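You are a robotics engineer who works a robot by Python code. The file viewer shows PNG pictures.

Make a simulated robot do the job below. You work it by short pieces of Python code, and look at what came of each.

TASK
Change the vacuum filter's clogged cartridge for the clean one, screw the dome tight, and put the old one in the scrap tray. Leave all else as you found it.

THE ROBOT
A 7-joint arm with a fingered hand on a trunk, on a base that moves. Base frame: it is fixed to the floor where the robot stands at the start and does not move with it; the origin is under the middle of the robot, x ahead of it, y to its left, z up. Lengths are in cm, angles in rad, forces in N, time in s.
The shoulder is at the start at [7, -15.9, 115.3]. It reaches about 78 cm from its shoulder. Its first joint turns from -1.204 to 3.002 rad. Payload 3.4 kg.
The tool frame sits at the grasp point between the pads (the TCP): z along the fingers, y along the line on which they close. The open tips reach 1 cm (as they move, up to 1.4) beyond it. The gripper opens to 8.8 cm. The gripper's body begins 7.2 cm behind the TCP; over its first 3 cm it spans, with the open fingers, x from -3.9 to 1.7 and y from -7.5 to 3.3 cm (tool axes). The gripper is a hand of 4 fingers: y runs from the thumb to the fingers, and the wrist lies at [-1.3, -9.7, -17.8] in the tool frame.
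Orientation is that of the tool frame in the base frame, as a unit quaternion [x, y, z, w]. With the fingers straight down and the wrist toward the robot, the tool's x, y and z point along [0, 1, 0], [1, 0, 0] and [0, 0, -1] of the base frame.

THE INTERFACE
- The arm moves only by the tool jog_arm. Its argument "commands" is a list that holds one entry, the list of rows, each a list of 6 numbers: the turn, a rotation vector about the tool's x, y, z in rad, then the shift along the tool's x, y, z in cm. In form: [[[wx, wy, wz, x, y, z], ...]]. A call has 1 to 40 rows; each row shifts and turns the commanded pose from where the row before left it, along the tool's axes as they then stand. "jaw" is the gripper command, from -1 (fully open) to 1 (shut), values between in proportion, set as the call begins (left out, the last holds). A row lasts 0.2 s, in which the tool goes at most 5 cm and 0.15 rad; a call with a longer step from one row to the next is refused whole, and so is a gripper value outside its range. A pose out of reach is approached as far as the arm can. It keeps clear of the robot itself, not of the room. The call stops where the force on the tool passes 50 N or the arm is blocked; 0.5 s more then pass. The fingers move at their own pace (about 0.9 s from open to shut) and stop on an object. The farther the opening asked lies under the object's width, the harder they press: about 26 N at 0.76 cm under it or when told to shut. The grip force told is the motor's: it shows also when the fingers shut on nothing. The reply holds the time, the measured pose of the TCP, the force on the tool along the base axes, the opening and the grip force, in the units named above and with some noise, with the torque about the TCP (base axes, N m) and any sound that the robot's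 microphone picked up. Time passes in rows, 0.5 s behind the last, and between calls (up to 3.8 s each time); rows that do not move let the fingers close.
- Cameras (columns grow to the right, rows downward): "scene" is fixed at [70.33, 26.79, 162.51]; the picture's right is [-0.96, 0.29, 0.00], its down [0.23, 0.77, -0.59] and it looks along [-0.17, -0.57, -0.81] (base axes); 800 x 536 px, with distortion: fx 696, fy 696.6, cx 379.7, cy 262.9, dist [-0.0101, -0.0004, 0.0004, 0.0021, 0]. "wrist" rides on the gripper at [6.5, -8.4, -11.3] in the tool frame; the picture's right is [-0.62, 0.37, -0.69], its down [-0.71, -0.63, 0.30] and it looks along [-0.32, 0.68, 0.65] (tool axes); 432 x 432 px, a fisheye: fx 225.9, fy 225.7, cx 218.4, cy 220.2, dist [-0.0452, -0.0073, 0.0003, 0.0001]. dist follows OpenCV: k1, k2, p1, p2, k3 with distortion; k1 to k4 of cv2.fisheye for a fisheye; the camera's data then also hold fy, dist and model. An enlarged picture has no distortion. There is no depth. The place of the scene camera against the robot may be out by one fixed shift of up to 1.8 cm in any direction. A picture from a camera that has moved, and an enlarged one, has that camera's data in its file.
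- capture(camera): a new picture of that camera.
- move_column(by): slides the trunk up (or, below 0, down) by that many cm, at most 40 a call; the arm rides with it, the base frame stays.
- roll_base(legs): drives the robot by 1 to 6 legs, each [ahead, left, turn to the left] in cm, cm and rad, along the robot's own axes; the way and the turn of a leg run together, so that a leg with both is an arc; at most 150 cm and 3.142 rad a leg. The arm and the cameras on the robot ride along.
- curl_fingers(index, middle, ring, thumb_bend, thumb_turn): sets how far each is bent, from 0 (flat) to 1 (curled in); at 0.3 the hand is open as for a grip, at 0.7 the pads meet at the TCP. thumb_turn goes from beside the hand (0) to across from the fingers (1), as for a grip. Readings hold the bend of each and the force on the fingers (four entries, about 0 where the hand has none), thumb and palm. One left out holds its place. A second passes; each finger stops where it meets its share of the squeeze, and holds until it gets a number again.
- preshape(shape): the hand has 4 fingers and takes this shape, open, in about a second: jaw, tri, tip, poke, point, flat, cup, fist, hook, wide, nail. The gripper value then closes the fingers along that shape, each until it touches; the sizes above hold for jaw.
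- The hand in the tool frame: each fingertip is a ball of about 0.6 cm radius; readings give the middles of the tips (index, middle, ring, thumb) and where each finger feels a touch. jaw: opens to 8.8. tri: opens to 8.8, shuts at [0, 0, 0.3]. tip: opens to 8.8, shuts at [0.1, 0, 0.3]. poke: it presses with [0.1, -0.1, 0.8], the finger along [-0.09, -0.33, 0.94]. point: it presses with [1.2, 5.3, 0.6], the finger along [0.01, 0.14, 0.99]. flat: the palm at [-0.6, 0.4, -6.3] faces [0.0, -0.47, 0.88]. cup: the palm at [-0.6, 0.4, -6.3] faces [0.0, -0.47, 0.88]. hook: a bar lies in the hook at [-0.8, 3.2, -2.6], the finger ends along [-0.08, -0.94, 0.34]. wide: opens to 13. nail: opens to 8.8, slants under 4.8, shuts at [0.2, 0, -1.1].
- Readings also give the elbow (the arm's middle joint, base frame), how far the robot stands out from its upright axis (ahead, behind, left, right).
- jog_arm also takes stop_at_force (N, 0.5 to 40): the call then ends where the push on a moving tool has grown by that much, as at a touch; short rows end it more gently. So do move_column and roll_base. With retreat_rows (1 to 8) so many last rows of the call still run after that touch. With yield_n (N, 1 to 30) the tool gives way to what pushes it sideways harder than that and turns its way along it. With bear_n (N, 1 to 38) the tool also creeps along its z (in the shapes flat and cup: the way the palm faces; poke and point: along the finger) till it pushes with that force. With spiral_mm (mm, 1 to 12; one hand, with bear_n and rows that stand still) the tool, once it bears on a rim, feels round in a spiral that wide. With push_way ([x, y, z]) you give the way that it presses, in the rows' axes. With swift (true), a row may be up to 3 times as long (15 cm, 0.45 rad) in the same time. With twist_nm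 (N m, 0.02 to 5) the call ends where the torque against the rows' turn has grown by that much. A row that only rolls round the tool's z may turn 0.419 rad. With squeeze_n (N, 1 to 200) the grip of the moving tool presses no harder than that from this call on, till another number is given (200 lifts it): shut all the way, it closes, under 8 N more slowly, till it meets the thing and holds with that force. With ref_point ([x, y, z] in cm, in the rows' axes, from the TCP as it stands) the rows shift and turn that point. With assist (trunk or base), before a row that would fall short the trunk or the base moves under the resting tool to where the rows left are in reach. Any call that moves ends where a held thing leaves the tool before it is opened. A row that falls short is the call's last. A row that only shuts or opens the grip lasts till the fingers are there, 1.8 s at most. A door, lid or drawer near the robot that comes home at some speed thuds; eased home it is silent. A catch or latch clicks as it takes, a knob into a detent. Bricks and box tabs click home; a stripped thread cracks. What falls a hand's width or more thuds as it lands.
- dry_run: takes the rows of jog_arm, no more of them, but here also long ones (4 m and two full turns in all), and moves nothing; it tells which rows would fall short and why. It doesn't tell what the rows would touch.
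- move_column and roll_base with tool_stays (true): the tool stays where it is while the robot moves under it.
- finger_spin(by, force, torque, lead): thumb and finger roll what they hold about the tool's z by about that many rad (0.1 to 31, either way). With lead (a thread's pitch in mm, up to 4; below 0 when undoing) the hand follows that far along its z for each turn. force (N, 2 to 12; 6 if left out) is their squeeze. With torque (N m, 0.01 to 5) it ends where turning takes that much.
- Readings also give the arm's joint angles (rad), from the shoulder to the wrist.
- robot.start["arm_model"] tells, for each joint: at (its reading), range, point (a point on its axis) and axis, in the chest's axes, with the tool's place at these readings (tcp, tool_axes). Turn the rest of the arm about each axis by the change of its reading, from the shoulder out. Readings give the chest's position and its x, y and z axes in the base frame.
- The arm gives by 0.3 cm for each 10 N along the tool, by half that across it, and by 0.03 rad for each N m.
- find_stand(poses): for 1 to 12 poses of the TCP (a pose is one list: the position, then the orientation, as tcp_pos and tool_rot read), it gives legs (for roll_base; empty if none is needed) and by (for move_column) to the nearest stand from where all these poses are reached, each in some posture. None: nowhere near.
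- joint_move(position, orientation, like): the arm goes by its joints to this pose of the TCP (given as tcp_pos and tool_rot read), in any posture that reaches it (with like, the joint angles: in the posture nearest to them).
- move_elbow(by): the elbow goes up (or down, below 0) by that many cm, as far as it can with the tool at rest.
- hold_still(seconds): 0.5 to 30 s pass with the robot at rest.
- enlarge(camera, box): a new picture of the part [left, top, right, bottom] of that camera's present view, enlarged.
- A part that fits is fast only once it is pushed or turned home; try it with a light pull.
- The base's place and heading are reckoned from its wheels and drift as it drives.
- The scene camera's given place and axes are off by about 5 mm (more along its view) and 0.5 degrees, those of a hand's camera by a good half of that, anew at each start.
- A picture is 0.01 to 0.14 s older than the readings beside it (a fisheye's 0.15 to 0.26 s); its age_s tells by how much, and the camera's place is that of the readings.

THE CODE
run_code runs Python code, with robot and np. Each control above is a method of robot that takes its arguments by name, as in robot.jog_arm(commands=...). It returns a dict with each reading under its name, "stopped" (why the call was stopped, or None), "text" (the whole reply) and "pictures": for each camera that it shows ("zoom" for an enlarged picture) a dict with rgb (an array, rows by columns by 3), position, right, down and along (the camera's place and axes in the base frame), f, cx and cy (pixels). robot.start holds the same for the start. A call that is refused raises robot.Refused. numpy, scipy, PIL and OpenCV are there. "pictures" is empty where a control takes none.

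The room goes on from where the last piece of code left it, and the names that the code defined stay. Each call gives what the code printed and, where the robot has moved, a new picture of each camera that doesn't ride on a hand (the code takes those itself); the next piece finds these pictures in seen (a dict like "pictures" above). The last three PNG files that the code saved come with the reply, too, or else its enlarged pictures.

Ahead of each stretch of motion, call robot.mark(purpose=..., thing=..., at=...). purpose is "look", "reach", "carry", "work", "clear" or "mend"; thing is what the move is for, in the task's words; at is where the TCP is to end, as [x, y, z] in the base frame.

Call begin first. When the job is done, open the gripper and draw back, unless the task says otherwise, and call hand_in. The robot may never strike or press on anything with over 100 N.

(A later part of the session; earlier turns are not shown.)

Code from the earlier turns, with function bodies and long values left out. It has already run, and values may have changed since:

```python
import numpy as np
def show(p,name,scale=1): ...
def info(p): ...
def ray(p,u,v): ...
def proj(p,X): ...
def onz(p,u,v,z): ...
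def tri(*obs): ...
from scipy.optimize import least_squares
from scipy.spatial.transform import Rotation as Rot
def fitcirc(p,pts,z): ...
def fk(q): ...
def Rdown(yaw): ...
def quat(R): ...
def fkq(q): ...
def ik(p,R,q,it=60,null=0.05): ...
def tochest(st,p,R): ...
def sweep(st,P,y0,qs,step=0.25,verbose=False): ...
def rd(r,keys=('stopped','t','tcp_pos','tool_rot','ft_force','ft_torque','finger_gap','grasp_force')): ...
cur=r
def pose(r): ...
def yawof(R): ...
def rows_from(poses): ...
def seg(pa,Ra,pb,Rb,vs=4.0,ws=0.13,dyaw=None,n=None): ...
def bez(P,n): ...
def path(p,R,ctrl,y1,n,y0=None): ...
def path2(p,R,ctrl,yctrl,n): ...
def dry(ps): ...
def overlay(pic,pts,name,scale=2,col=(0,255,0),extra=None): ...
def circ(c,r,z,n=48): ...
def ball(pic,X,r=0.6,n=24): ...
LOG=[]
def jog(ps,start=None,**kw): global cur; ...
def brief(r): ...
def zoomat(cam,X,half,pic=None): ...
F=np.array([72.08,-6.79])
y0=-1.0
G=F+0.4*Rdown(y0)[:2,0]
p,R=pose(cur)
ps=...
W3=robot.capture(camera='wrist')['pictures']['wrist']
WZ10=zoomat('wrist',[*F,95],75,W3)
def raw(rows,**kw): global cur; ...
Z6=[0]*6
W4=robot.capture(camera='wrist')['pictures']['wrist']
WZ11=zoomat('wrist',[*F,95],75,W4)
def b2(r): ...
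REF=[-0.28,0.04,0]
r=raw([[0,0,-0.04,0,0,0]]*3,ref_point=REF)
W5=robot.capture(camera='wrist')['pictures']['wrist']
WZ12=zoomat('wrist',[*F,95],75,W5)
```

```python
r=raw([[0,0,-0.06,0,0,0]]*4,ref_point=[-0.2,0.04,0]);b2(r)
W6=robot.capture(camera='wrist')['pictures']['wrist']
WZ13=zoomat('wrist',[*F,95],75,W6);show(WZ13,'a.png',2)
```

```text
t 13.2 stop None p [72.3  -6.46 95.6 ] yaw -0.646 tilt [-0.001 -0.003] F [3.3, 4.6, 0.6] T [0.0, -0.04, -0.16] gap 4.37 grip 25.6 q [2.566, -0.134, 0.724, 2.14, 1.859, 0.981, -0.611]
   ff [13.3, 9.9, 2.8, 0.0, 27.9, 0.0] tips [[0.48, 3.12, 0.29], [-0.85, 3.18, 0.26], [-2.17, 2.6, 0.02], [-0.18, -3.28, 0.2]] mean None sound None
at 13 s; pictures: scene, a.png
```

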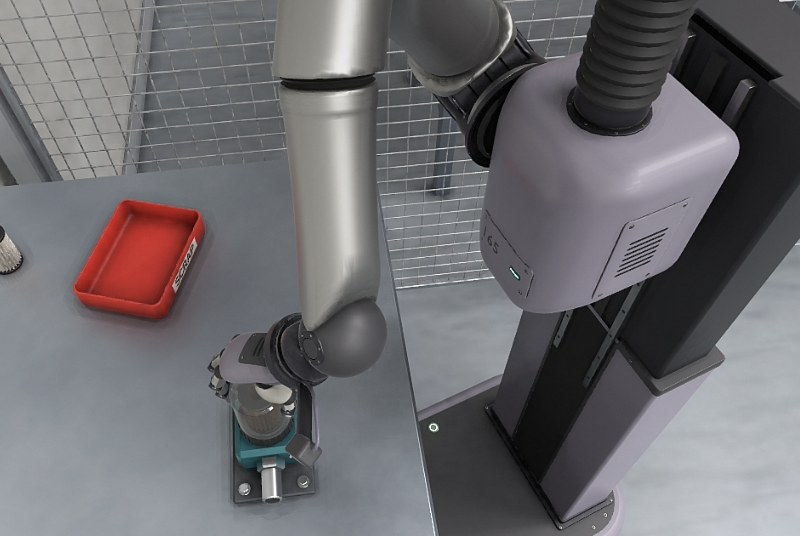

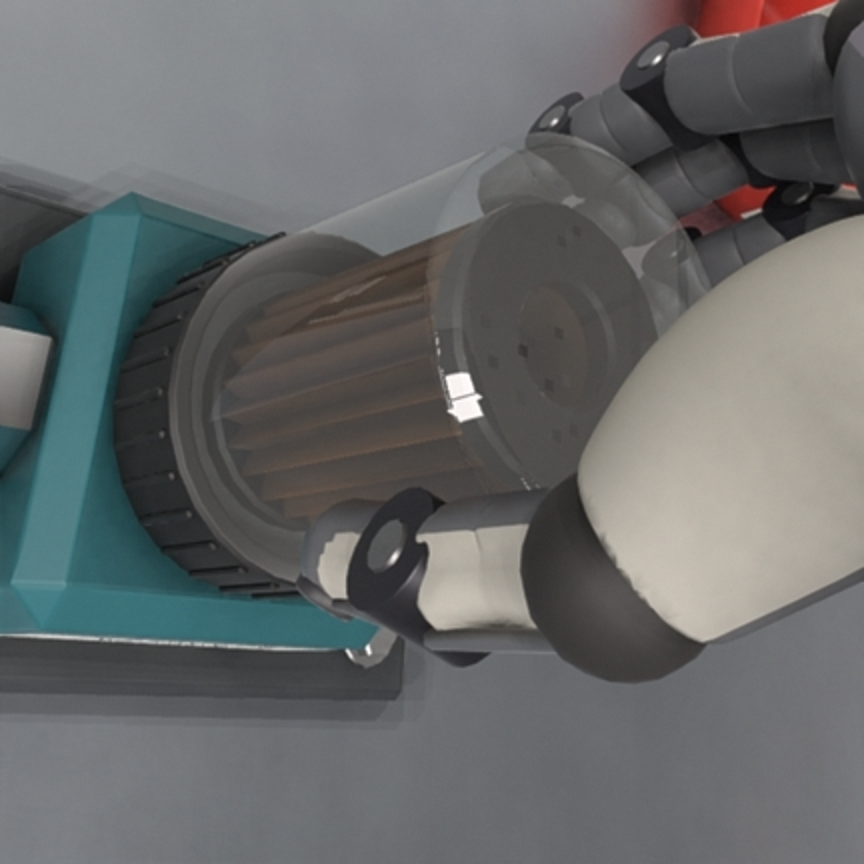

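```python
def center(r):
    T=np.array(r['fingertips'])[:,:2]
    o=least_squares(lambda c:np.hypot(T[:,0]-c[0],T[:,1]-c[1])-c[2],[0,0,3]);p,R=pose(r)
    return o.x.round(2),(p+R@[o.x[0],o.x[1],0]).round(2),np.abs(o.fun).max().round(2)
print(center(cur))
rows=[[0,0,-0.15,0.04 if i<3 else 0,0,-0.15*0.3/6.283] for i in range(12)]
r=raw(rows,ref_point=[-0.28,-0.04,0]);b2(r);print(center(r))
W7=robot.capture(camera='wrist')['pictures']['wrist']
WZ14=zoomat('wrist',[*F,95],75,W7);show(WZ14,'a.png',2)
```

```text
(array([-0.28, -0.03,  3.25]), array([72.11, -6.66, 95.6 ]), np.float64(0.01))
t 16.0 stop None p [71.93 -6.59 95.75] yaw 1.156 tilt [-0.002  0.   ] F [2.8, -0.9, -0.3] T [0.01, 0.01, -0.11] gap 4.28 grip 26.2 q [2.569, 0.365, 0.412, 2.307, 0.328, 0.04, -1.257]
   ff [13.9, 8.6, 2.6, 0.1, 23.8, 0.0] tips [[0.63, 3.04, 0.32], [-0.92, 3.07, 0.34], [-2.3, 2.45, 0.07], [-0.04, -3.23, 0.15]] mean None sound None
(array([-0.27, -0.04,  3.2 ]), array([72.16, -6.74, 95.75]), np.float64(0.02))
at 16 s; pictures: scene, a.png
```

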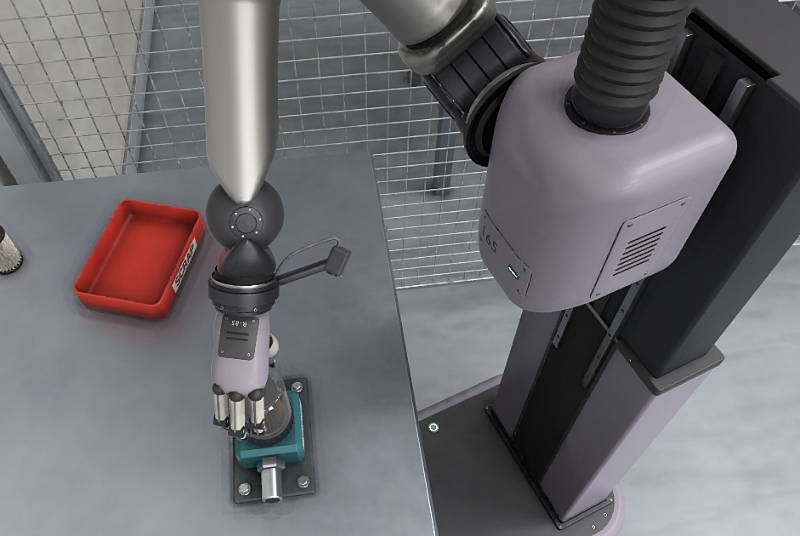

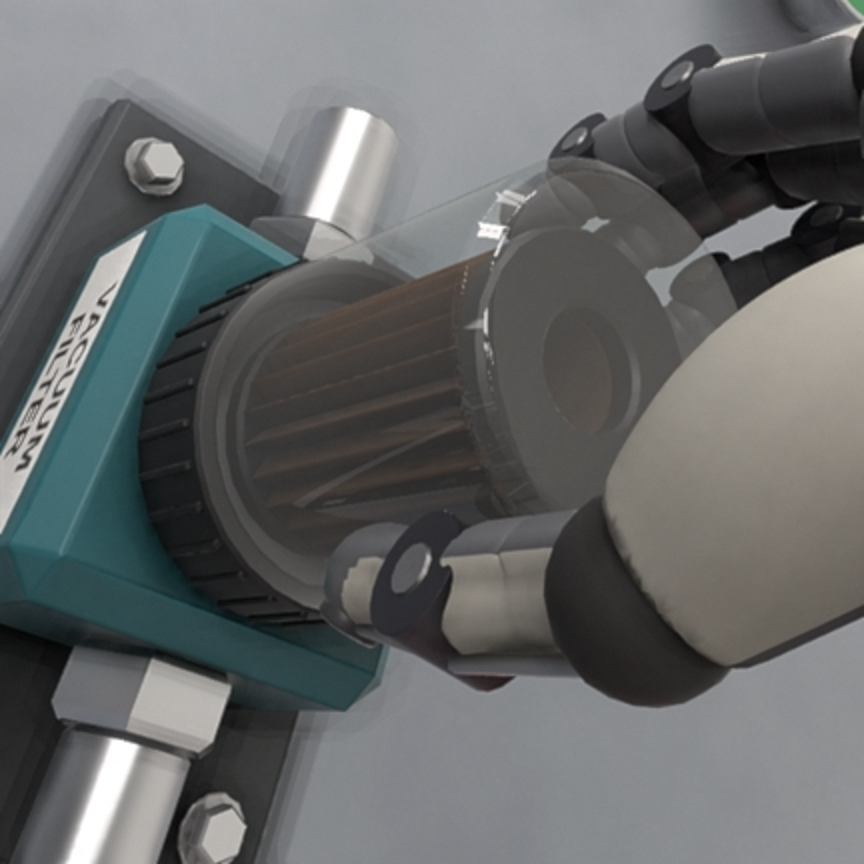

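```python
rows=[[0,0,-0.15,0,0,-0.15*0.36/6.283] for i in range(21)]
print(robot.dry_run(commands=[rows])['text'])
r=raw(rows,ref_point=[-0.28,-0.04,0]);b2(r);print(center(r));print(r['text'])
W8=robot.capture(camera='wrist')['pictures']['wrist']
WZ15=zoomat('wrist',[*F,95],75,W8);show(WZ15,'a.png',2)
```

```text
every row is in reach
fingertips at the last pose, as now bent (base frame): [[71.3, -9.5, 95.7], [69.9, -9.0, 95.7], [68.8, -7.9, 96.0], [73.2, -3.6, 95.8]]
t 20.7 stop None p [72.5  -6.74 95.73] yaw -1.975 tilt [-0.006 -0.001] F [2.3, 0.5, -2.9] T [0.04, -0.05, -0.07] gap 4.33 grip 26.1 q [2.152, 0.019, 0.845, 1.628, -0.792, -1.597, -3.021]
   ff [15.1, 9.1, 3.0, 0.1, 26.1, 0.0] tips [[0.4, 3.11, 0.39], [-0.92, 3.07, 0.34], [-2.3, 2.45, 0.07], [0.15, -3.28, 0.24]] mean None sound None
(array([-0.25, -0.07,  3.24]), array([72.29, -6.57, 95.73]), np.float64(0.02))
t: 20.7
tcp_pos: [72.5, -6.74, 95.73]
tool_rot: [0.98, -0.201, -0.003, 0.001]
ft_force: [2.3, 0.5, -2.9]
ft_torque: [0.04, -0.05, -0.07]
finger_gap: 4.33
grasp_force: 26.1
shape: jaw
bend: [0.47, 0.47, 0.53, 0.55, 0.99]
finger forces: [15.1, 9.1, 3.0, 0.1, 26.1, 0.0]
fingertips: [[0.4, 3.11, 0.39], [-0.92, 3.07, 0.34], [-2.3, 2.45, 0.07], [0.15, -3.28, 0.24]]
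touch: [[0.29, 2.8, 0.34], [-0.92, 2.82, 0.32], [-2.05, 2.16, -0.03], [-0.04, -2.81, 0.27]]
joint angles: [2.152, 0.019, 0.845, 1.628, -0.792, -1.597, -3.021]
elbow: [66.55, -20.76, 129.2]
joints allow a turn about the tool's z of: [5.061, -0.349]
trunk travel left (down, up): [-77.6, 6.4]
robot x, y, heading: [33.23, -11.82, 0.164]
stands out: [52.5, 24.4, 24.9, 23.0]
chest position: [33.5, -11.83, 115.42]
chest axes: [[0.9874, 0.158, -0.0016], [-0.158, 0.9874, 0.0005], [0.0017, -0.0002, 1.0]]
at 21 s; pictures: scene, a.png
```

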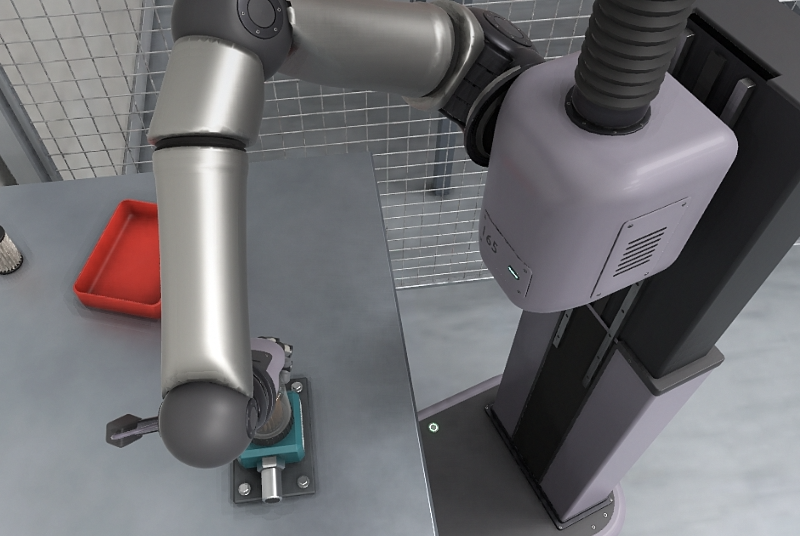

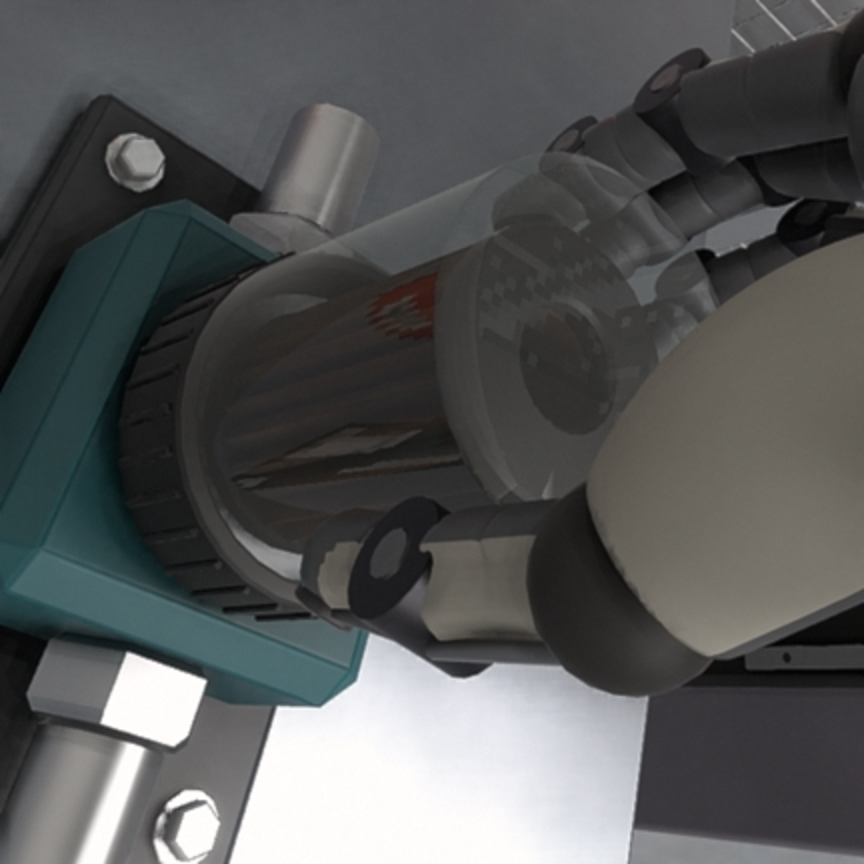

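```python
r=raw([[0,0,0,0,0,-0.12]]*5,stop_at_force=4);b2(r);print(center(r))
```

```text
t 21.9 stop stopped in row 3: the force on the tool changed by as much as was asked; the commanded pose now lies on the row's line, as far along as the tool got p [72.54 -6.76 95.73] yaw -1.978 tilt [-0.004 -0.001] F [2.9, 2.2, -3.0] T [-0.02, -0.04, -0.05] gap 4.31 grip 26.1 q [2.143, 0.028, 0.855, 1.628, -0.803, -1.606, -3.012]
   ff [14.6, 9.0, 3.1, 0.1, 26.9, 0.1] tips [[0.34, 3.03, 0.4], [-0.92, 3.07, 0.34], [-2.3, 2.45, 0.07], [-0.01, -3.24, 0.28]] mean None sound None
(array([-0.36, -0.07,  3.19]), array([72.24, -6.55, 95.73]), np.float64(0.01))
at 22 s; pictures: scene
```

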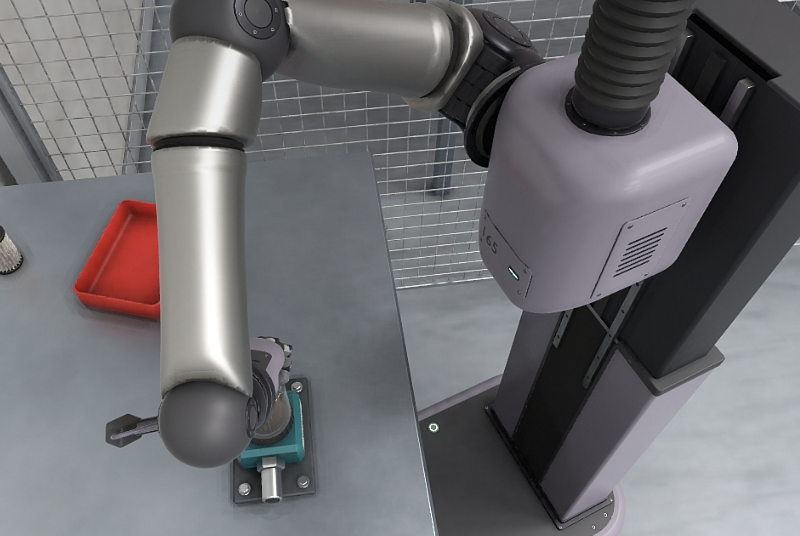

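```python
F=np.array([72.15,-6.68]);OFF=np.array([-0.28,-0.04,0])
def at(c,z,yaw,off=None):
    R=Rdown(yaw);return (np.array([c[0],c[1],z])-R@(OFF if off is None else off),R)
p,R=pose(cur);ya=yawof(R)+2*np.pi;tot1=ya+1.0;print(ya,tot1)
n=15;rows=[Z6]+[[0,0,(ya+0.9)/n,0,0,0]]*n
Re=R@Rot.from_euler('z',ya+0.9).as_matrix()
rows+=rows_from([(p,Re),at(F,95.8,-1.0)])
print(rows[-1]);print(robot.dry_run(commands=[rows])['text'])
r=raw(rows,jaw=-1);b2(r);print(at(F,95.8,-1.0)[0])
```

```text
4.305438857050314 5.305438857050314
[-0.0015792800572105496, 0.004187792382991173, 0.09999496872758541, 0.018551555002815946, -0.2374653086882754, -0.06965271675642648]
every row is in reach
fingertips at the last pose, as now bent (base frame): [[74.2, -8.9, 95.6], [73.2, -9.7, 95.7], [71.7, -10.0, 96.0], [70.5, -4.0, 95.7]]
t 27.2 stop None p [72.18 -6.67 95.84] yaw -0.999 tilt [-0.001  0.002] F [-0.8, 0.5, 0.3] T [-0.03, 0.04, 0.02] gap 8.55 grip 0.0 q [2.513, -0.169, 0.73, 2.0, 2.098, 1.138, -0.504]
   ff [0.0, 0.0, 0.1, 0.1, 0.0, 0.0] tips [[0.52, 4.88, 0.2], [-0.87, 4.99, 0.28], [-2.29, 5.0, -0.05], [-0.1, -5.0, 0.14]] mean None sound None
[72.40722397 -6.56237419 95.8       ]
at 27 s; pictures: scene
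```

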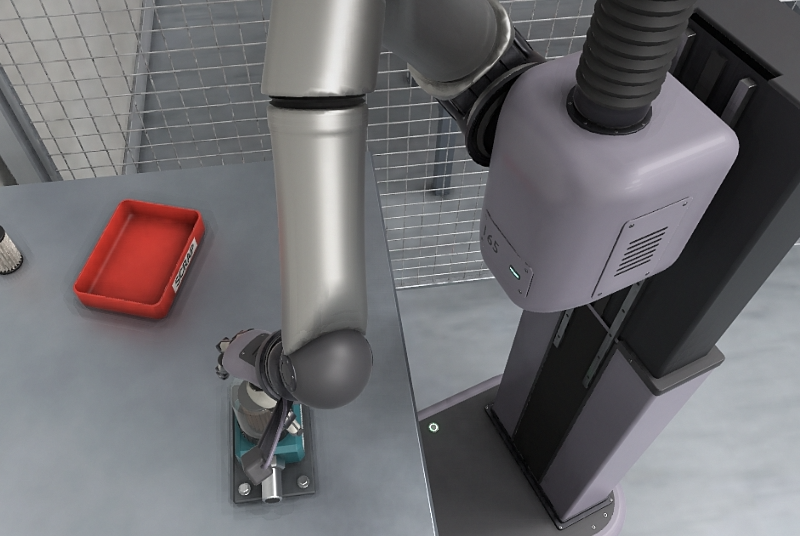

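```python
rows=rows_from([pose(cur),at(F,95.84,-1.0)])+[Z6]*5
r=raw(rows,jaw=1);b2(r);print(center(r))
yg2=yawof(pose(cur)[1])
r=raw([[0,0,-0.15,0,0,0]]*14,ref_point=[-0.28,-0.04,0],bear_n=3,push_way=[0,0,-1]);b2(r);print(center(r));print(r['text'])
W9=robot.capture(camera='wrist')['pictures']['wrist']
WZ16=zoomat('wrist',[*F,95],75,W9);show(WZ16,'a.png',2)
```

```text
t 29.0 stop None p [72.4  -6.61 96.1 ] yaw -0.997 tilt [-0.001  0.002] F [1.1, -0.1, 0.1] T [-0.1, -0.05, -0.01] gap 6.24 grip 25.7 q [2.512, -0.166, 0.726, 1.995, 2.094, 1.138, -0.511]
   ff [8.3, 4.9, 0.0, 0.0, 13.3, 0.0] tips [[0.47, 3.06, 0.27], [-0.86, 3.09, 0.26], [-2.3, 2.81, 0.04], [0.0, -3.25, 0.39]] mean [0.4, -0.31, -0.16] sound None
(array([-0.65, -0.06,  3.26]), array([71.82, -6.91, 96.1 ]), np.float64(0.1))
t 32.5 stop None p [71.98 -6.39 96.06] yaw 1.100 tilt [0.004 0.001] F [0.0, 2.2, -3.0] T [0.1, -0.02, -0.06] gap 5.98 grip 26.1 q [2.588, 0.361, 0.417, 2.328, 0.428, 0.084, -1.299]
   ff [13.3, 8.7, 0.4, 0.1, 19.8, 0.0] tips [[0.59, 3.02, 0.34], [-0.86, 3.09, 0.26], [-2.28, 2.58, -0.05], [0.0, -3.25, 0.39]] mean None sound None
(array([-0.41, -0.06,  3.22]), array([72.32, -6.63, 96.06]), np.float64(0.04))
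t: 32.5
tcp_pos: [71.98, -6.39, 96.06]
tool_rot: [0.233, 0.972, 0.001, 0.002]
ft_force: [0.0, 2.2, -3.0]
ft_torque: [0.1, -0.02, -0.06]
finger_gap: 5.98
grasp_force: 26.1
shape: jaw
bend: [0.48, 0.48, 0.52, 0.37, 1.0]
finger forces: [13.3, 8.7, 0.4, 0.1, 19.8, 0.0]
fingertips: [[0.59, 3.02, 0.34], [-0.86, 3.09, 0.26], [-2.28, 2.58, -0.05], [0.0, -3.25, 0.39]]
touch: [[0.4, 2.7, 0.25], [-0.9, 2.68, 0.31], -, [-0.05, -2.88, 0.41]]
joint angles: [2.588, 0.361, 0.417, 2.328, 0.428, 0.084, -1.299]
elbow: [60.18, -32.6, 136.54]
joints allow a turn about the tool's z of: [6.283, -3.491]
trunk travel left (down, up): [-77.6, 6.4]
robot x, y, heading: [33.23, -11.81, 0.164]
stands out: [44.6, 24.4, 24.9, 31.4]
chest position: [33.37, -11.77, 115.27]
chest axes: [[0.9874, 0.1581, -0.0011], [-0.1581, 0.9874, 0.0002], [0.0011, 0.0, 1.0]]
at 32 s; pictures: scene, a.png
```

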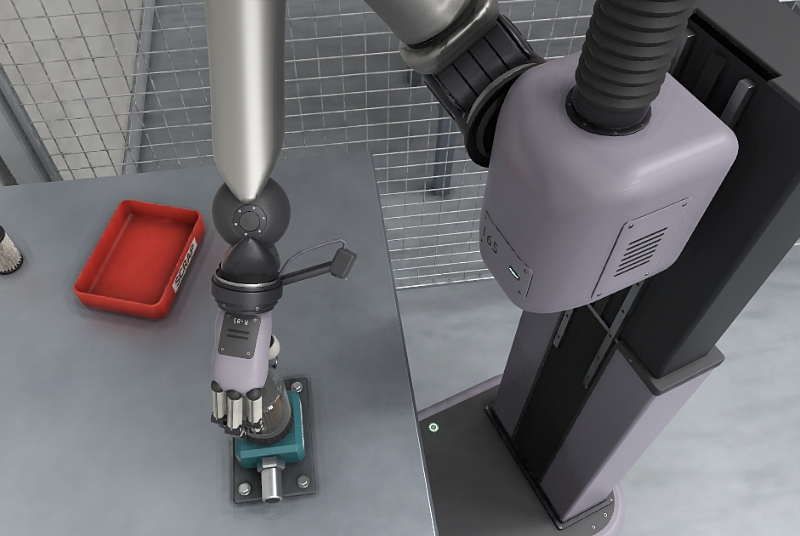

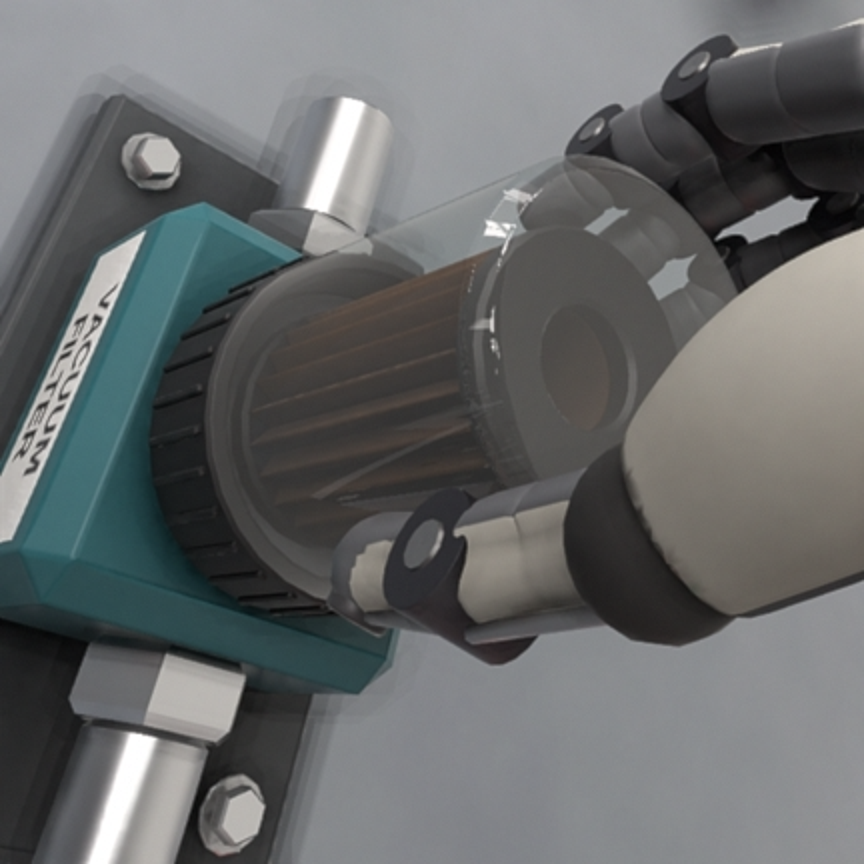

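```python
r=raw([[0,0,-0.15,0,0,0]]*21,ref_point=[-0.32,-0.05,0],bear_n=3,push_way=[0,0,-1]);b2(r);print(center(r));print(r['text'])
W10=robot.capture(camera='wrist')['pictures']['wrist']
WZ17=zoomat('wrist',[*F,95],75,W10);show(WZ17,'a.png',2)
```

```text
t 37.3 stop None p [72.51 -6.91 96.3 ] yaw -2.039 tilt [-0.002  0.   ] F [-0.2, -0.9, -4.4] T [-0.13, 0.06, -0.09] gap 5.91 grip 26.0 q [2.154, 0.031, 0.843, 1.616, -0.764, -1.604, -2.985]
   ff [12.1, 8.0, 2.3, 0.1, 21.0, 0.1] tips [[0.44, 2.92, 0.37], [-1.03, 2.96, 0.27], [-2.29, 2.5, 0.02], [0.0, -3.25, 0.39]] mean None sound None
(array([-0.49, -0.12,  3.17]), array([72.13, -6.58, 96.3 ]), np.float64(0.03))
t: 37.3
tcp_pos: [72.51, -6.91, 96.3]
tool_rot: [0.973, -0.232, -0.001, 0.0]
ft_force: [-0.2, -0.9, -4.4]
ft_torque: [-0.13, 0.06, -0.09]
finger_gap: 5.91
grasp_force: 26.0
shape: jaw
bend: [0.49, 0.48, 0.53, 0.37, 1.0]
finger forces: [12.1, 8.0, 2.3, 0.1, 21.0, 0.1]
fingertips: [[0.44, 2.92, 0.37], [-1.03, 2.96, 0.27], [-2.29, 2.5, 0.02], [0.0, -3.25, 0.39]]
touch: [[0.33, 2.67, 0.27], [-0.92, 2.71, 0.28], [-1.99, 2.26, -0.03], [-0.02, -2.88, 0.45]]
joint angles: [2.154, 0.031, 0.843, 1.616, -0.764, -1.604, -2.985]
elbow: [66.76, -21.37, 129.25]
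joints allow a turn about the tool's z of: [5.236, -0.349]
trunk travel left (down, up): [-77.6, 6.4]
robot x, y, heading: [33.23, -11.82, 0.164]
stands out: [52.7, 24.4, 24.9, 23.0]
chest position: [33.39, -11.82, 115.28]
chest axes: [[0.9874, 0.158, -0.0011], [-0.158, 0.9874, 0.0007], [0.0012, -0.0005, 1.0]]
at 37 s; pictures: scene, a.png
```

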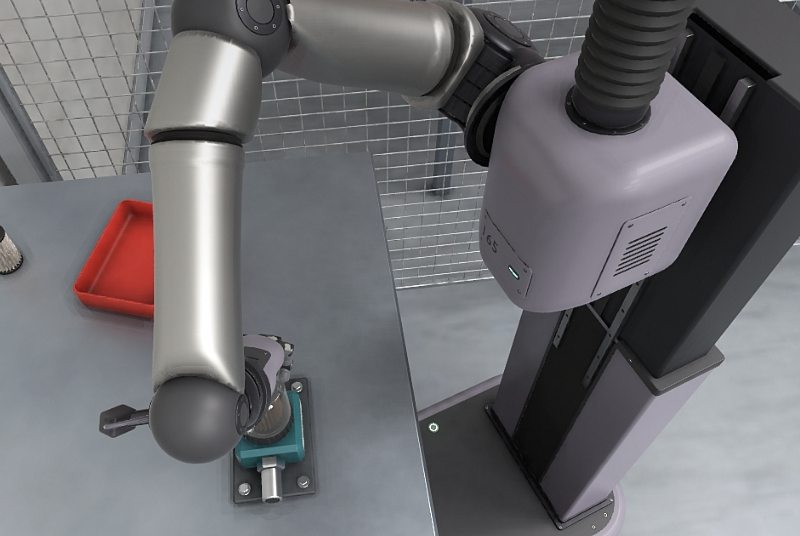

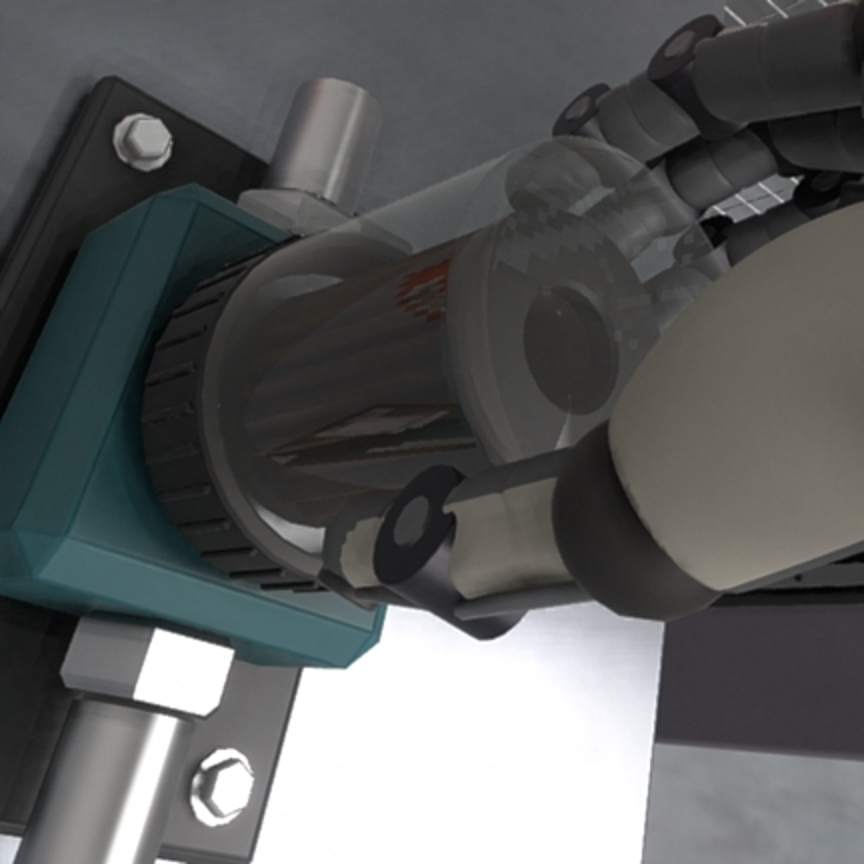

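```python
p,R=pose(cur);ya=yawof(R)+2*np.pi;tot2=ya-yg2;print(tot1,tot2)
F=np.array([72.17,-6.65]);OFF=np.array([-0.33,-0.05,0])
n=14;rows=[Z6]+[[0,0,(ya+0.9)/n,0,0,0]]*n
Re=R@Rot.from_euler('z',ya+0.9).as_matrix()
rows+=rows_from([(p,Re),at(F,96.1,-1.0)])
r=raw(rows,jaw=-1);b2(r);print(at(F,96.1,-1.0)[0])
rows=rows_from([pose(cur),at(F,pose(cur)[0][2],-1.0)])+[Z6]*5
r=raw(rows,jaw=1);b2(r);print(center(r))
yg3=yawof(pose(cur)[1]);z3=pose(cur)[0][2]
r=raw([[0,0,-0.15,0,0,0]]*16,ref_point=OFF.tolist(),bear_n=3,push_way=[0,0,-1]);b2(r);print(center(r));print(r['text'])
W11=robot.capture(camera='wrist')['pictures']['wrist']
WZ18=zoomat('wrist',[*F,95],75,W11);show(WZ18,'a.png',2)
```

```text
5.305438857050314 5.241141539264804
t 46.7 stop None p [72.3  -6.52 95.98] yaw -0.995 tilt [ 0.003 -0.003] F [0.1, 0.7, 0.1] T [0.0, 0.03, 0.01] gap 8.06 grip 0.1 q [2.519, -0.176, 0.726, 1.998, 2.101, 1.134, -0.511]
   ff [0.0, 0.1, 0.0, 0.0, 0.0, 0.0] tips [[0.63, 4.95, 0.23], [-0.96, 4.97, 0.36], [-2.34, 4.93, 0.0], [-0.05, -5.04, 0.09]] mean None sound None
[72.47470054 -6.51377379 96.1       ]
t 48.7 stop None p [72.5  -6.39 96.1 ] yaw -0.999 tilt [ 0.001 -0.002] F [-0.5, 1.9, 0.7] T [-0.02, 0.0, 0.03] gap 4.95 grip 25.8 q [2.513, -0.173, 0.723, 1.984, 2.105, 1.14, -0.518]
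   ff [9.3, 6.8, 0.3, 0.0, 18.4, 0.0] tips [[0.49, 3.13, 0.43], [-1.01, 3.28, 0.23], [-2.28, 2.81, -0.01], [-0.12, -3.11, 0.22]] mean [0.23, 0.04, -0.23] sound None
(array([-0.56,  0.08,  3.22]), array([72.07, -6.76, 96.1 ]), np.float64(0.0))
t 52.5 stop None p [71.86 -6.53 96.12] yaw 1.401 tilt [-0.002 -0.002] F [-2.5, 1.8, -4.7] T [0.02, 0.0, -0.01] gap 4.28 grip 26.0 q [2.548, 0.396, 0.405, 2.227, 0.274, -0.173, -1.433]
   ff [13.7, 10.4, 3.8, 0.1, 25.3, 0.0] tips [[0.6, 3.02, 0.3], [-0.88, 3.21, 0.29], [-2.35, 2.67, 0.06], [-0.01, -3.24, 0.3]] mean None sound None
(array([-0.53, -0.03,  3.25]), array([72.38, -6.65, 96.12]), np.float64(0.0))
t: 52.5
tcp_pos: [71.86, -6.53, 96.12]
tool_rot: [0.085, 0.996, -0.001, -0.001]
ft_force: [-2.5, 1.8, -4.7]
ft_torque: [0.02, 0.0, -0.01]
finger_gap: 4.28
grasp_force: 26.0
shape: jaw
bend: [0.48, 0.47, 0.52, 0.54, 1.0]
finger forces: [13.7, 10.4, 3.8, 0.1, 25.3, 0.0]
fingertips: [[0.6, 3.02, 0.3], [-0.88, 3.21, 0.29], [-2.35, 2.67, 0.06], [-0.01, -3.24, 0.3]]
touch: [[0.52, 2.7, 0.3], [-0.86, 2.77, 0.35], [-2.07, 2.32, 0.1], [-0.08, -2.82, 0.31]]
joint angles: [2.548, 0.396, 0.405, 2.227, 0.274, -0.173, -1.433]
elbow: [61.1, -33.47, 135.5]
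joints allow a turn about the tool's z of: [6.283, -3.142]
trunk travel left (down, up): [-77.6, 6.4]
robot x, y, heading: [33.23, -11.81, 0.164]
stands out: [43.5, 24.4, 24.9, 32.5]
chest position: [33.42, -11.81, 115.35]
chest axes: [[0.9874, 0.1581, -0.0004], [-0.1581, 0.9874, 0.0003], [0.0005, -0.0002, 1.0]]
at 52 s; pictures: scene, a.png
```

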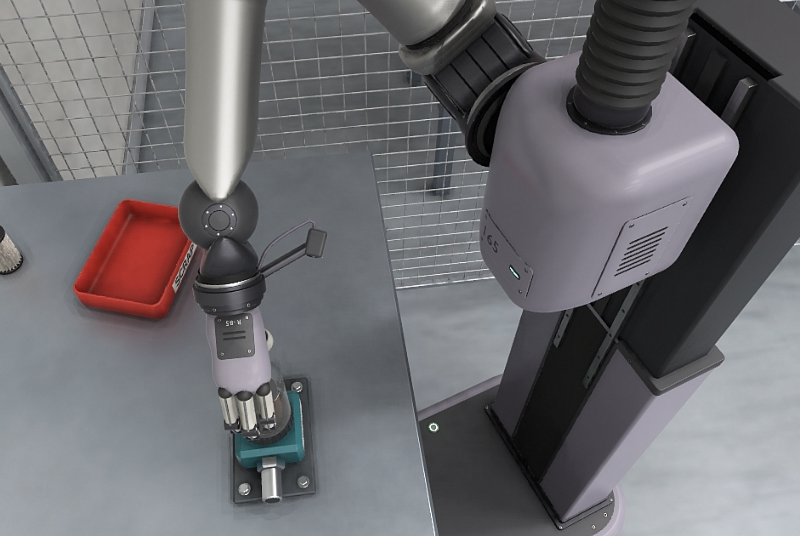

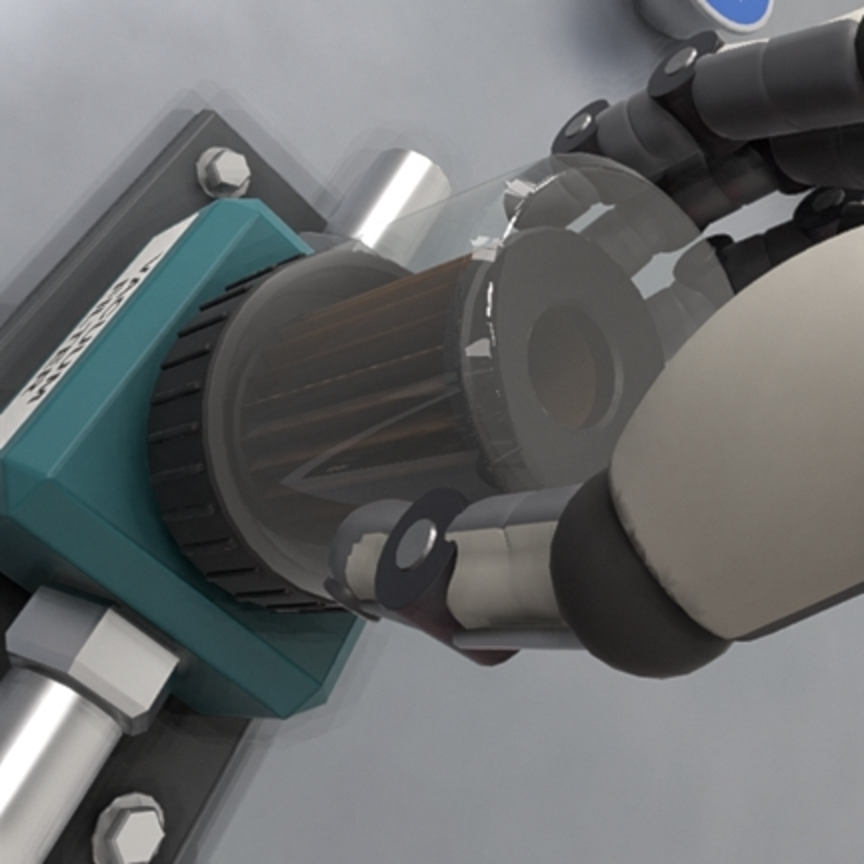

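```python
Z7=robot.enlarge(camera='scene',box=[215,355,315,455])['pictures']['zoom']
pts=np.vstack([circ([73.15,-7.35],3.03,89.5+dz,96)[8:40] for dz in (0,0.5,1.0)])
overlay(Z7,pts,'a.png',1.5)
r=robot.enlarge(camera='wrist',box=[125,230,205,310])['pictures']['zoom'];show(r,'b.png',2)
```

```text
at 52 s; pictures: a.png, b.png
```

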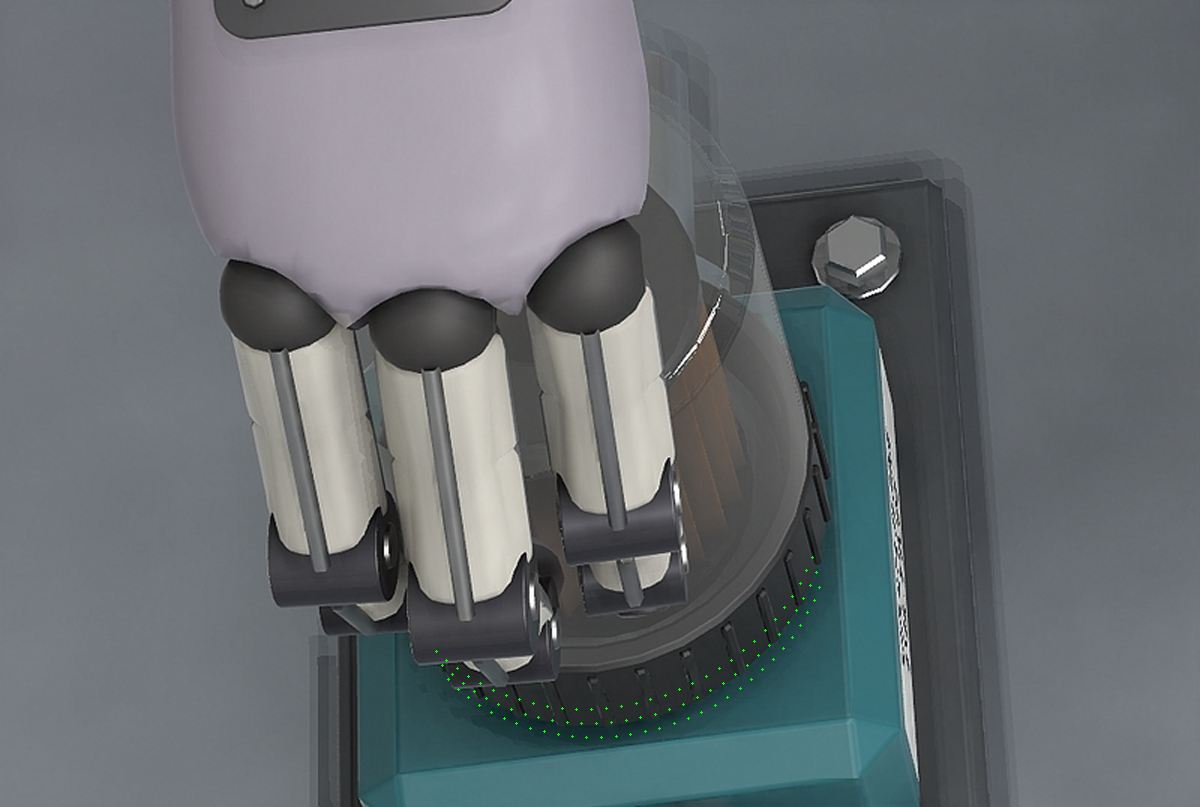

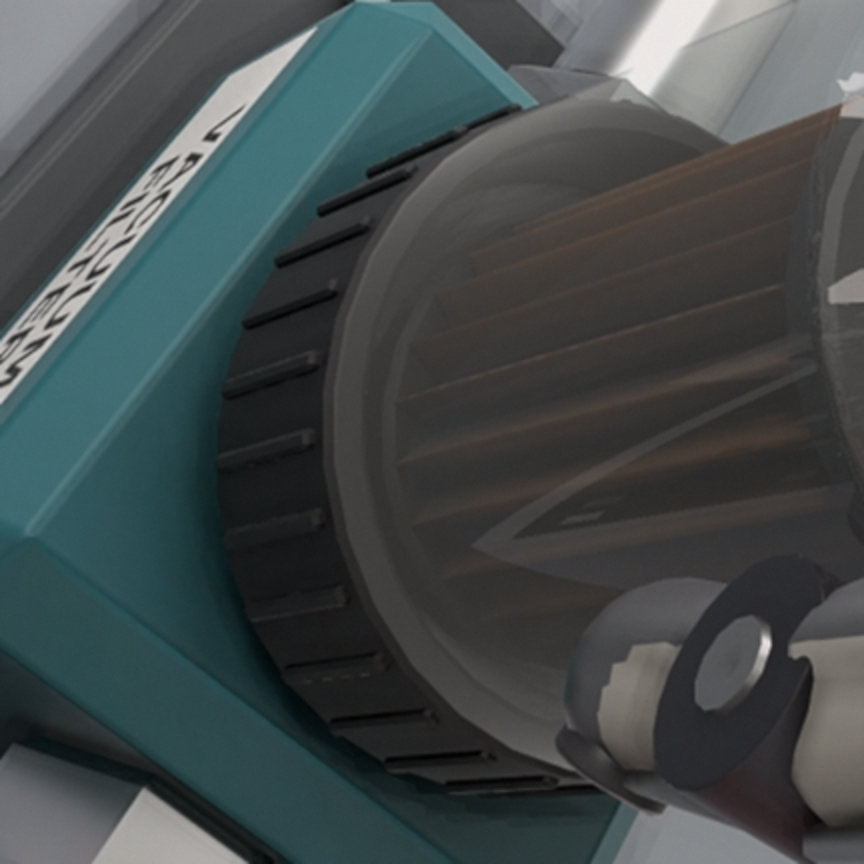

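```python
r=raw([[0,0,-0.15,0,0,0]]*10,ref_point=[-0.4,-0.04,0],bear_n=3,push_way=[0,0,-1]);b2(r);print(center(r));print(r['text'])
W12=robot.capture(camera='wrist')['pictures']['wrist']
WZ19=zoomat('wrist',[*F,95],75,W12);show(WZ19,'a.png',2)
```

```text
t 55.0 stop None p [72.14 -7.19 96.27] yaw 2.898 tilt [-0.004 -0.001] F [-4.2, 1.8, -2.4] T [-0.03, 0.04, 0.01] gap 4.2 grip 25.8 q [2.189, 0.272, 0.677, 1.642, -0.236, -1.257, -2.178]
   ff [15.0, 11.1, 4.2, 0.1, 25.2, 0.0] tips [[0.6, 3.02, 0.3], [-0.87, 3.27, 0.29], [-2.28, 2.73, 0.02], [0.01, -3.11, 0.19]] mean None sound None
(array([-0.55,  0.05,  3.21]), array([72.23, -6.64, 96.27]), np.float64(0.03))
t: 55.0
tcp_pos: [72.14, -7.19, 96.27]
tool_rot: [-0.616, 0.788, 0.001, -0.002]
ft_force: [-4.2, 1.8, -2.4]
ft_torque: [-0.03, 0.04, 0.01]
finger_gap: 4.2
grasp_force: 25.8
shape: jaw
bend: [0.48, 0.47, 0.51, 0.55, 1.0]
finger forces: [15.0, 11.1, 4.2, 0.1, 25.2, 0.0]
fingertips: [[0.6, 3.02, 0.3], [-0.87, 3.27, 0.29], [-2.28, 2.73, 0.02], [0.01, -3.11, 0.19]]
touch: [[0.5, 2.7, 0.37], [-0.9, 2.95, 0.29], [-2.09, 2.42, 0.06], [-0.11, -2.81, 0.29]]
joint angles: [2.189, 0.272, 0.677, 1.642, -0.236, -1.257, -2.178]
elbow: [66.78, -28.18, 129.41]
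joints allow a turn about the tool's z of: [4.189, -1.745]
trunk travel left (down, up): [-77.6, 6.4]
robot x, y, heading: [33.23, -11.82, 0.164]
stands out: [54.5, 24.4, 24.9, 28.9]
chest position: [33.39, -11.84, 115.35]
chest axes: [[0.9874, 0.158, -0.0001], [-0.158, 0.9874, 0.0005], [0.0001, -0.0005, 1.0]]
at 55 s; pictures: scene, a.png
```

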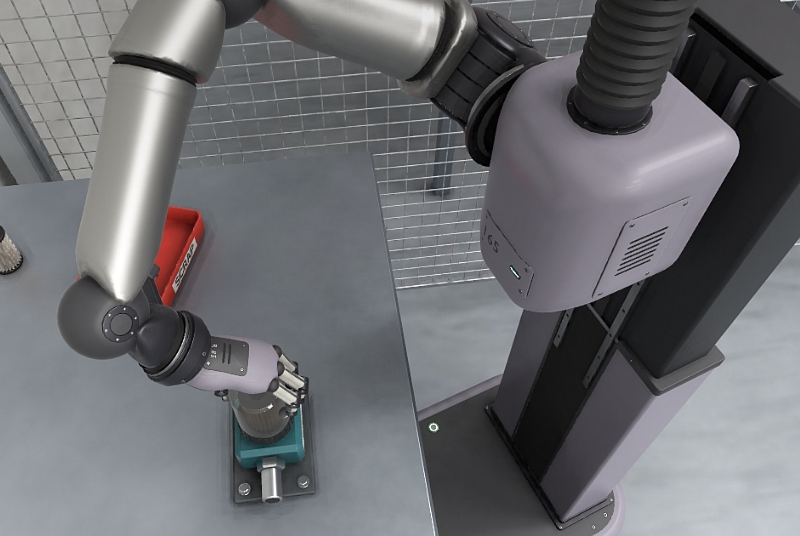

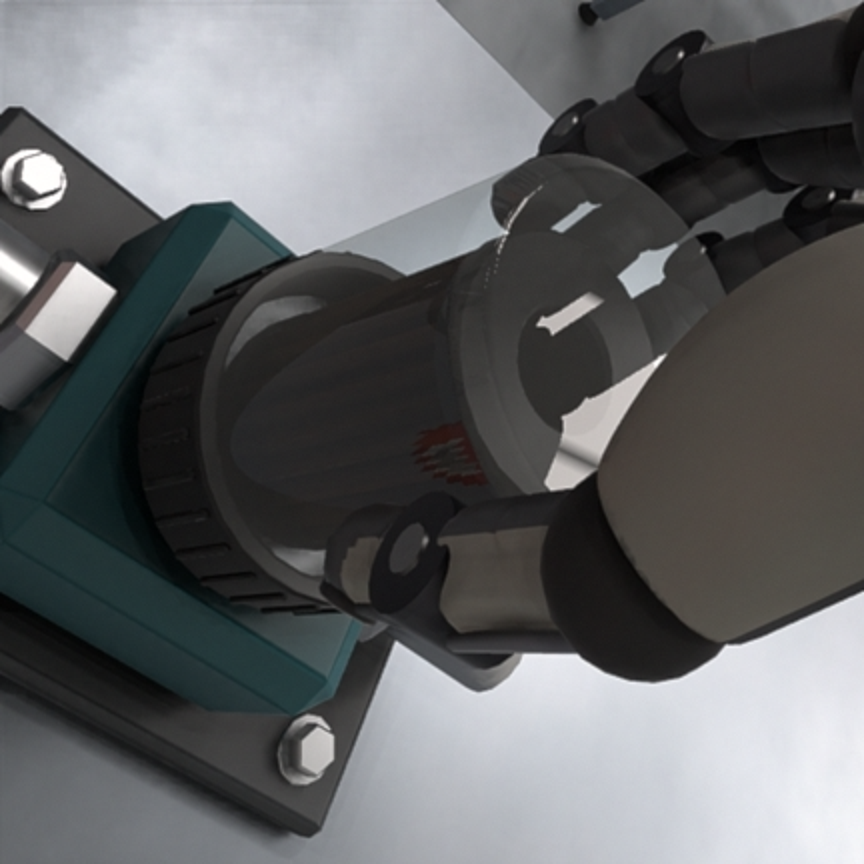

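```python
p,R=pose(cur)
d=R.T@np.array([-0.09,0.04,0])
r=raw([[0,0,0,d[0],d[1],-0.05]]+[[0,0,0,0,0,-0.2]]*6,stop_at_force=7);b2(r);print(center(r));print(r['text'])
```

```text
t 56.3 stop stopped in row 4: the force on the tool changed by as much as was asked; the commanded pose now lies on the row's line, as far along as the tool got p [72.13 -7.18 96.28] yaw 2.898 tilt [-0.003  0.   ] F [-2.4, -1.0, -3.1] T [-0.03, 0.04, 0.02] gap 4.23 grip 26.0 q [2.189, 0.274, 0.679, 1.646, -0.236, -1.253, -2.176]
   ff [14.3, 10.0, 3.8, 0.1, 25.3, 0.0] tips [[0.6, 3.02, 0.3], [-0.88, 3.12, 0.39], [-2.28, 2.73, 0.02], [0.01, -3.11, 0.19]] mean None sound None
(array([-0.55,  0.02,  3.18]), array([72.25, -6.64, 96.28]), np.float64(0.06))
t: 56.3
tcp_pos: [72.13, -7.18, 96.28]
tool_rot: [-0.616, 0.788, 0.001, -0.001]
ft_force: [-2.4, -1.0, -3.1]
ft_torque: [-0.03, 0.04, 0.02]
finger_gap: 4.23
grasp_force: 26.0
shape: jaw
bend: [0.48, 0.47, 0.52, 0.55, 1.0]
finger forces: [14.3, 10.0, 3.8, 0.1, 25.3, 0.0]
fingertips: [[0.6, 3.02, 0.3], [-0.88, 3.12, 0.39], [-2.28, 2.73, 0.02], [0.01, -3.11, 0.19]]
touch: [[0.51, 2.69, 0.28], [-0.95, 2.92, 0.39], [-2.13, 2.35, -0.02], [0.03, -2.85, 0.31]]
joint angles: [2.189, 0.274, 0.679, 1.646, -0.236, -1.253, -2.176]
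elbow: [67.09, -28.26, 129.6]
joints allow a turn about the tool's z of: [4.189, -1.745]
trunk travel left (down, up): [-77.6, 6.4]
robot x, y, heading: [33.23, -11.82, 0.164]
stands out: [54.4, 24.4, 24.9, 28.9]
chest position: [33.46, -11.86, 115.36]
chest axes: [[0.9874, 0.158, -0.0007], [-0.158, 0.9874, 0.0007], [0.0008, -0.0006, 1.0]]
stopped in row 4: the force on the tool changed by as much as was asked; the commanded pose now lies on the row's line, as far along as the tool got
at 56 s; pictures: scene
```

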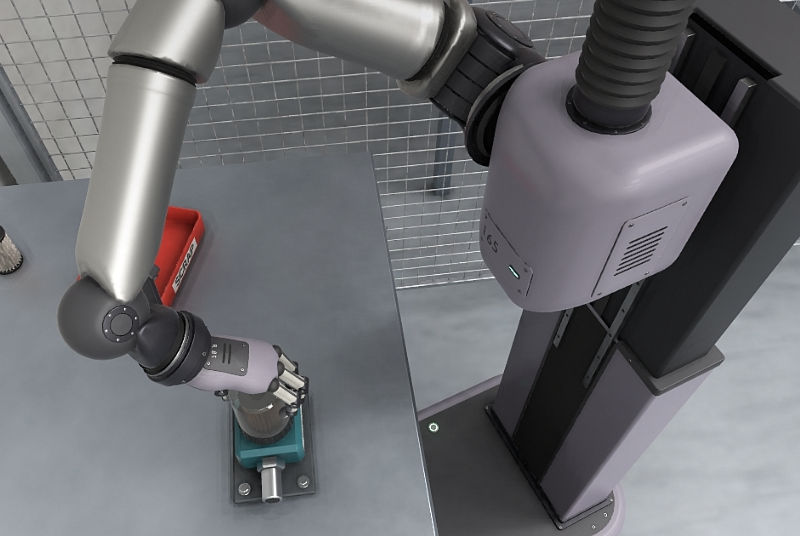

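```python
rows=[[0,0,-0.15,0,0,0]]*10
print(robot.dry_run(commands=[rows])['text'])
r=raw(rows,ref_point=[-0.48,0,0],bear_n=3,push_way=[0,0,-1]);b2(r);print(center(r));print(r['text'])
W13=robot.capture(camera='wrist')['pictures']['wrist']
WZ20=zoomat('wrist',[*F,95],75,W13);show(WZ20,'a.png',2)
```

```text
every row is in reach
fingertips at the last pose, as now bent (base frame): [[71.8, -10.0, 96.0], [70.3, -9.8, 95.9], [69.1, -8.9, 96.2], [73.1, -4.1, 96.0]]
t 58.9 stop None p [72.73 -6.72 96.35] yaw -1.892 tilt [-0.005 -0.003] F [-0.8, -2.0, -5.0] T [-0.03, -0.01, -0.03] gap 4.22 grip 26.1 q [2.105, 0.063, 0.927, 1.641, -0.899, -1.663, -3.032]
   ff [14.7, 10.3, 4.3, 0.1, 24.7, 0.0] tips [[0.6, 3.02, 0.3], [-0.88, 3.12, 0.39], [-2.31, 2.53, -0.04], [0.11, -3.09, 0.35]] mean None sound None
(array([-0.39,  0.02,  3.15]), array([72.35, -6.62, 96.35]), np.float64(0.01))
t: 58.9
tcp_pos: [72.73, -6.72, 96.35]
tool_rot: [0.987, -0.16, -0.002, 0.002]
ft_force: [-0.8, -2.0, -5.0]
ft_torque: [-0.03, -0.01, -0.03]
finger_gap: 4.22
grasp_force: 26.1
shape: jaw
bend: [0.48, 0.47, 0.52, 0.55, 0.99]
finger forces: [14.7, 10.3, 4.3, 0.1, 24.7, 0.0]
fingertips: [[0.6, 3.02, 0.3], [-0.88, 3.12, 0.39], [-2.31, 2.53, -0.04], [0.11, -3.09, 0.35]]
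touch: [[0.45, 2.79, 0.3], [-0.95, 2.97, 0.39], [-2.08, 2.37, -0.07], [0.12, -2.81, 0.29]]
joint angles: [2.105, 0.063, 0.927, 1.641, -0.899, -1.663, -3.032]
elbow: [67.21, -21.69, 128.14]
joints allow a turn about the tool's z of: [4.189, -0.175]
trunk travel left (down, up): [-77.6, 6.4]
robot x, y, heading: [33.23, -11.82, 0.164]
stands out: [52.2, 24.4, 24.9, 23.0]
chest position: [33.43, -11.87, 115.31]
chest axes: [[0.9874, 0.158, -0.0007], [-0.158, 0.9874, 0.0011], [0.0008, -0.001, 1.0]]
at 59 s; pictures: scene, a.png
```

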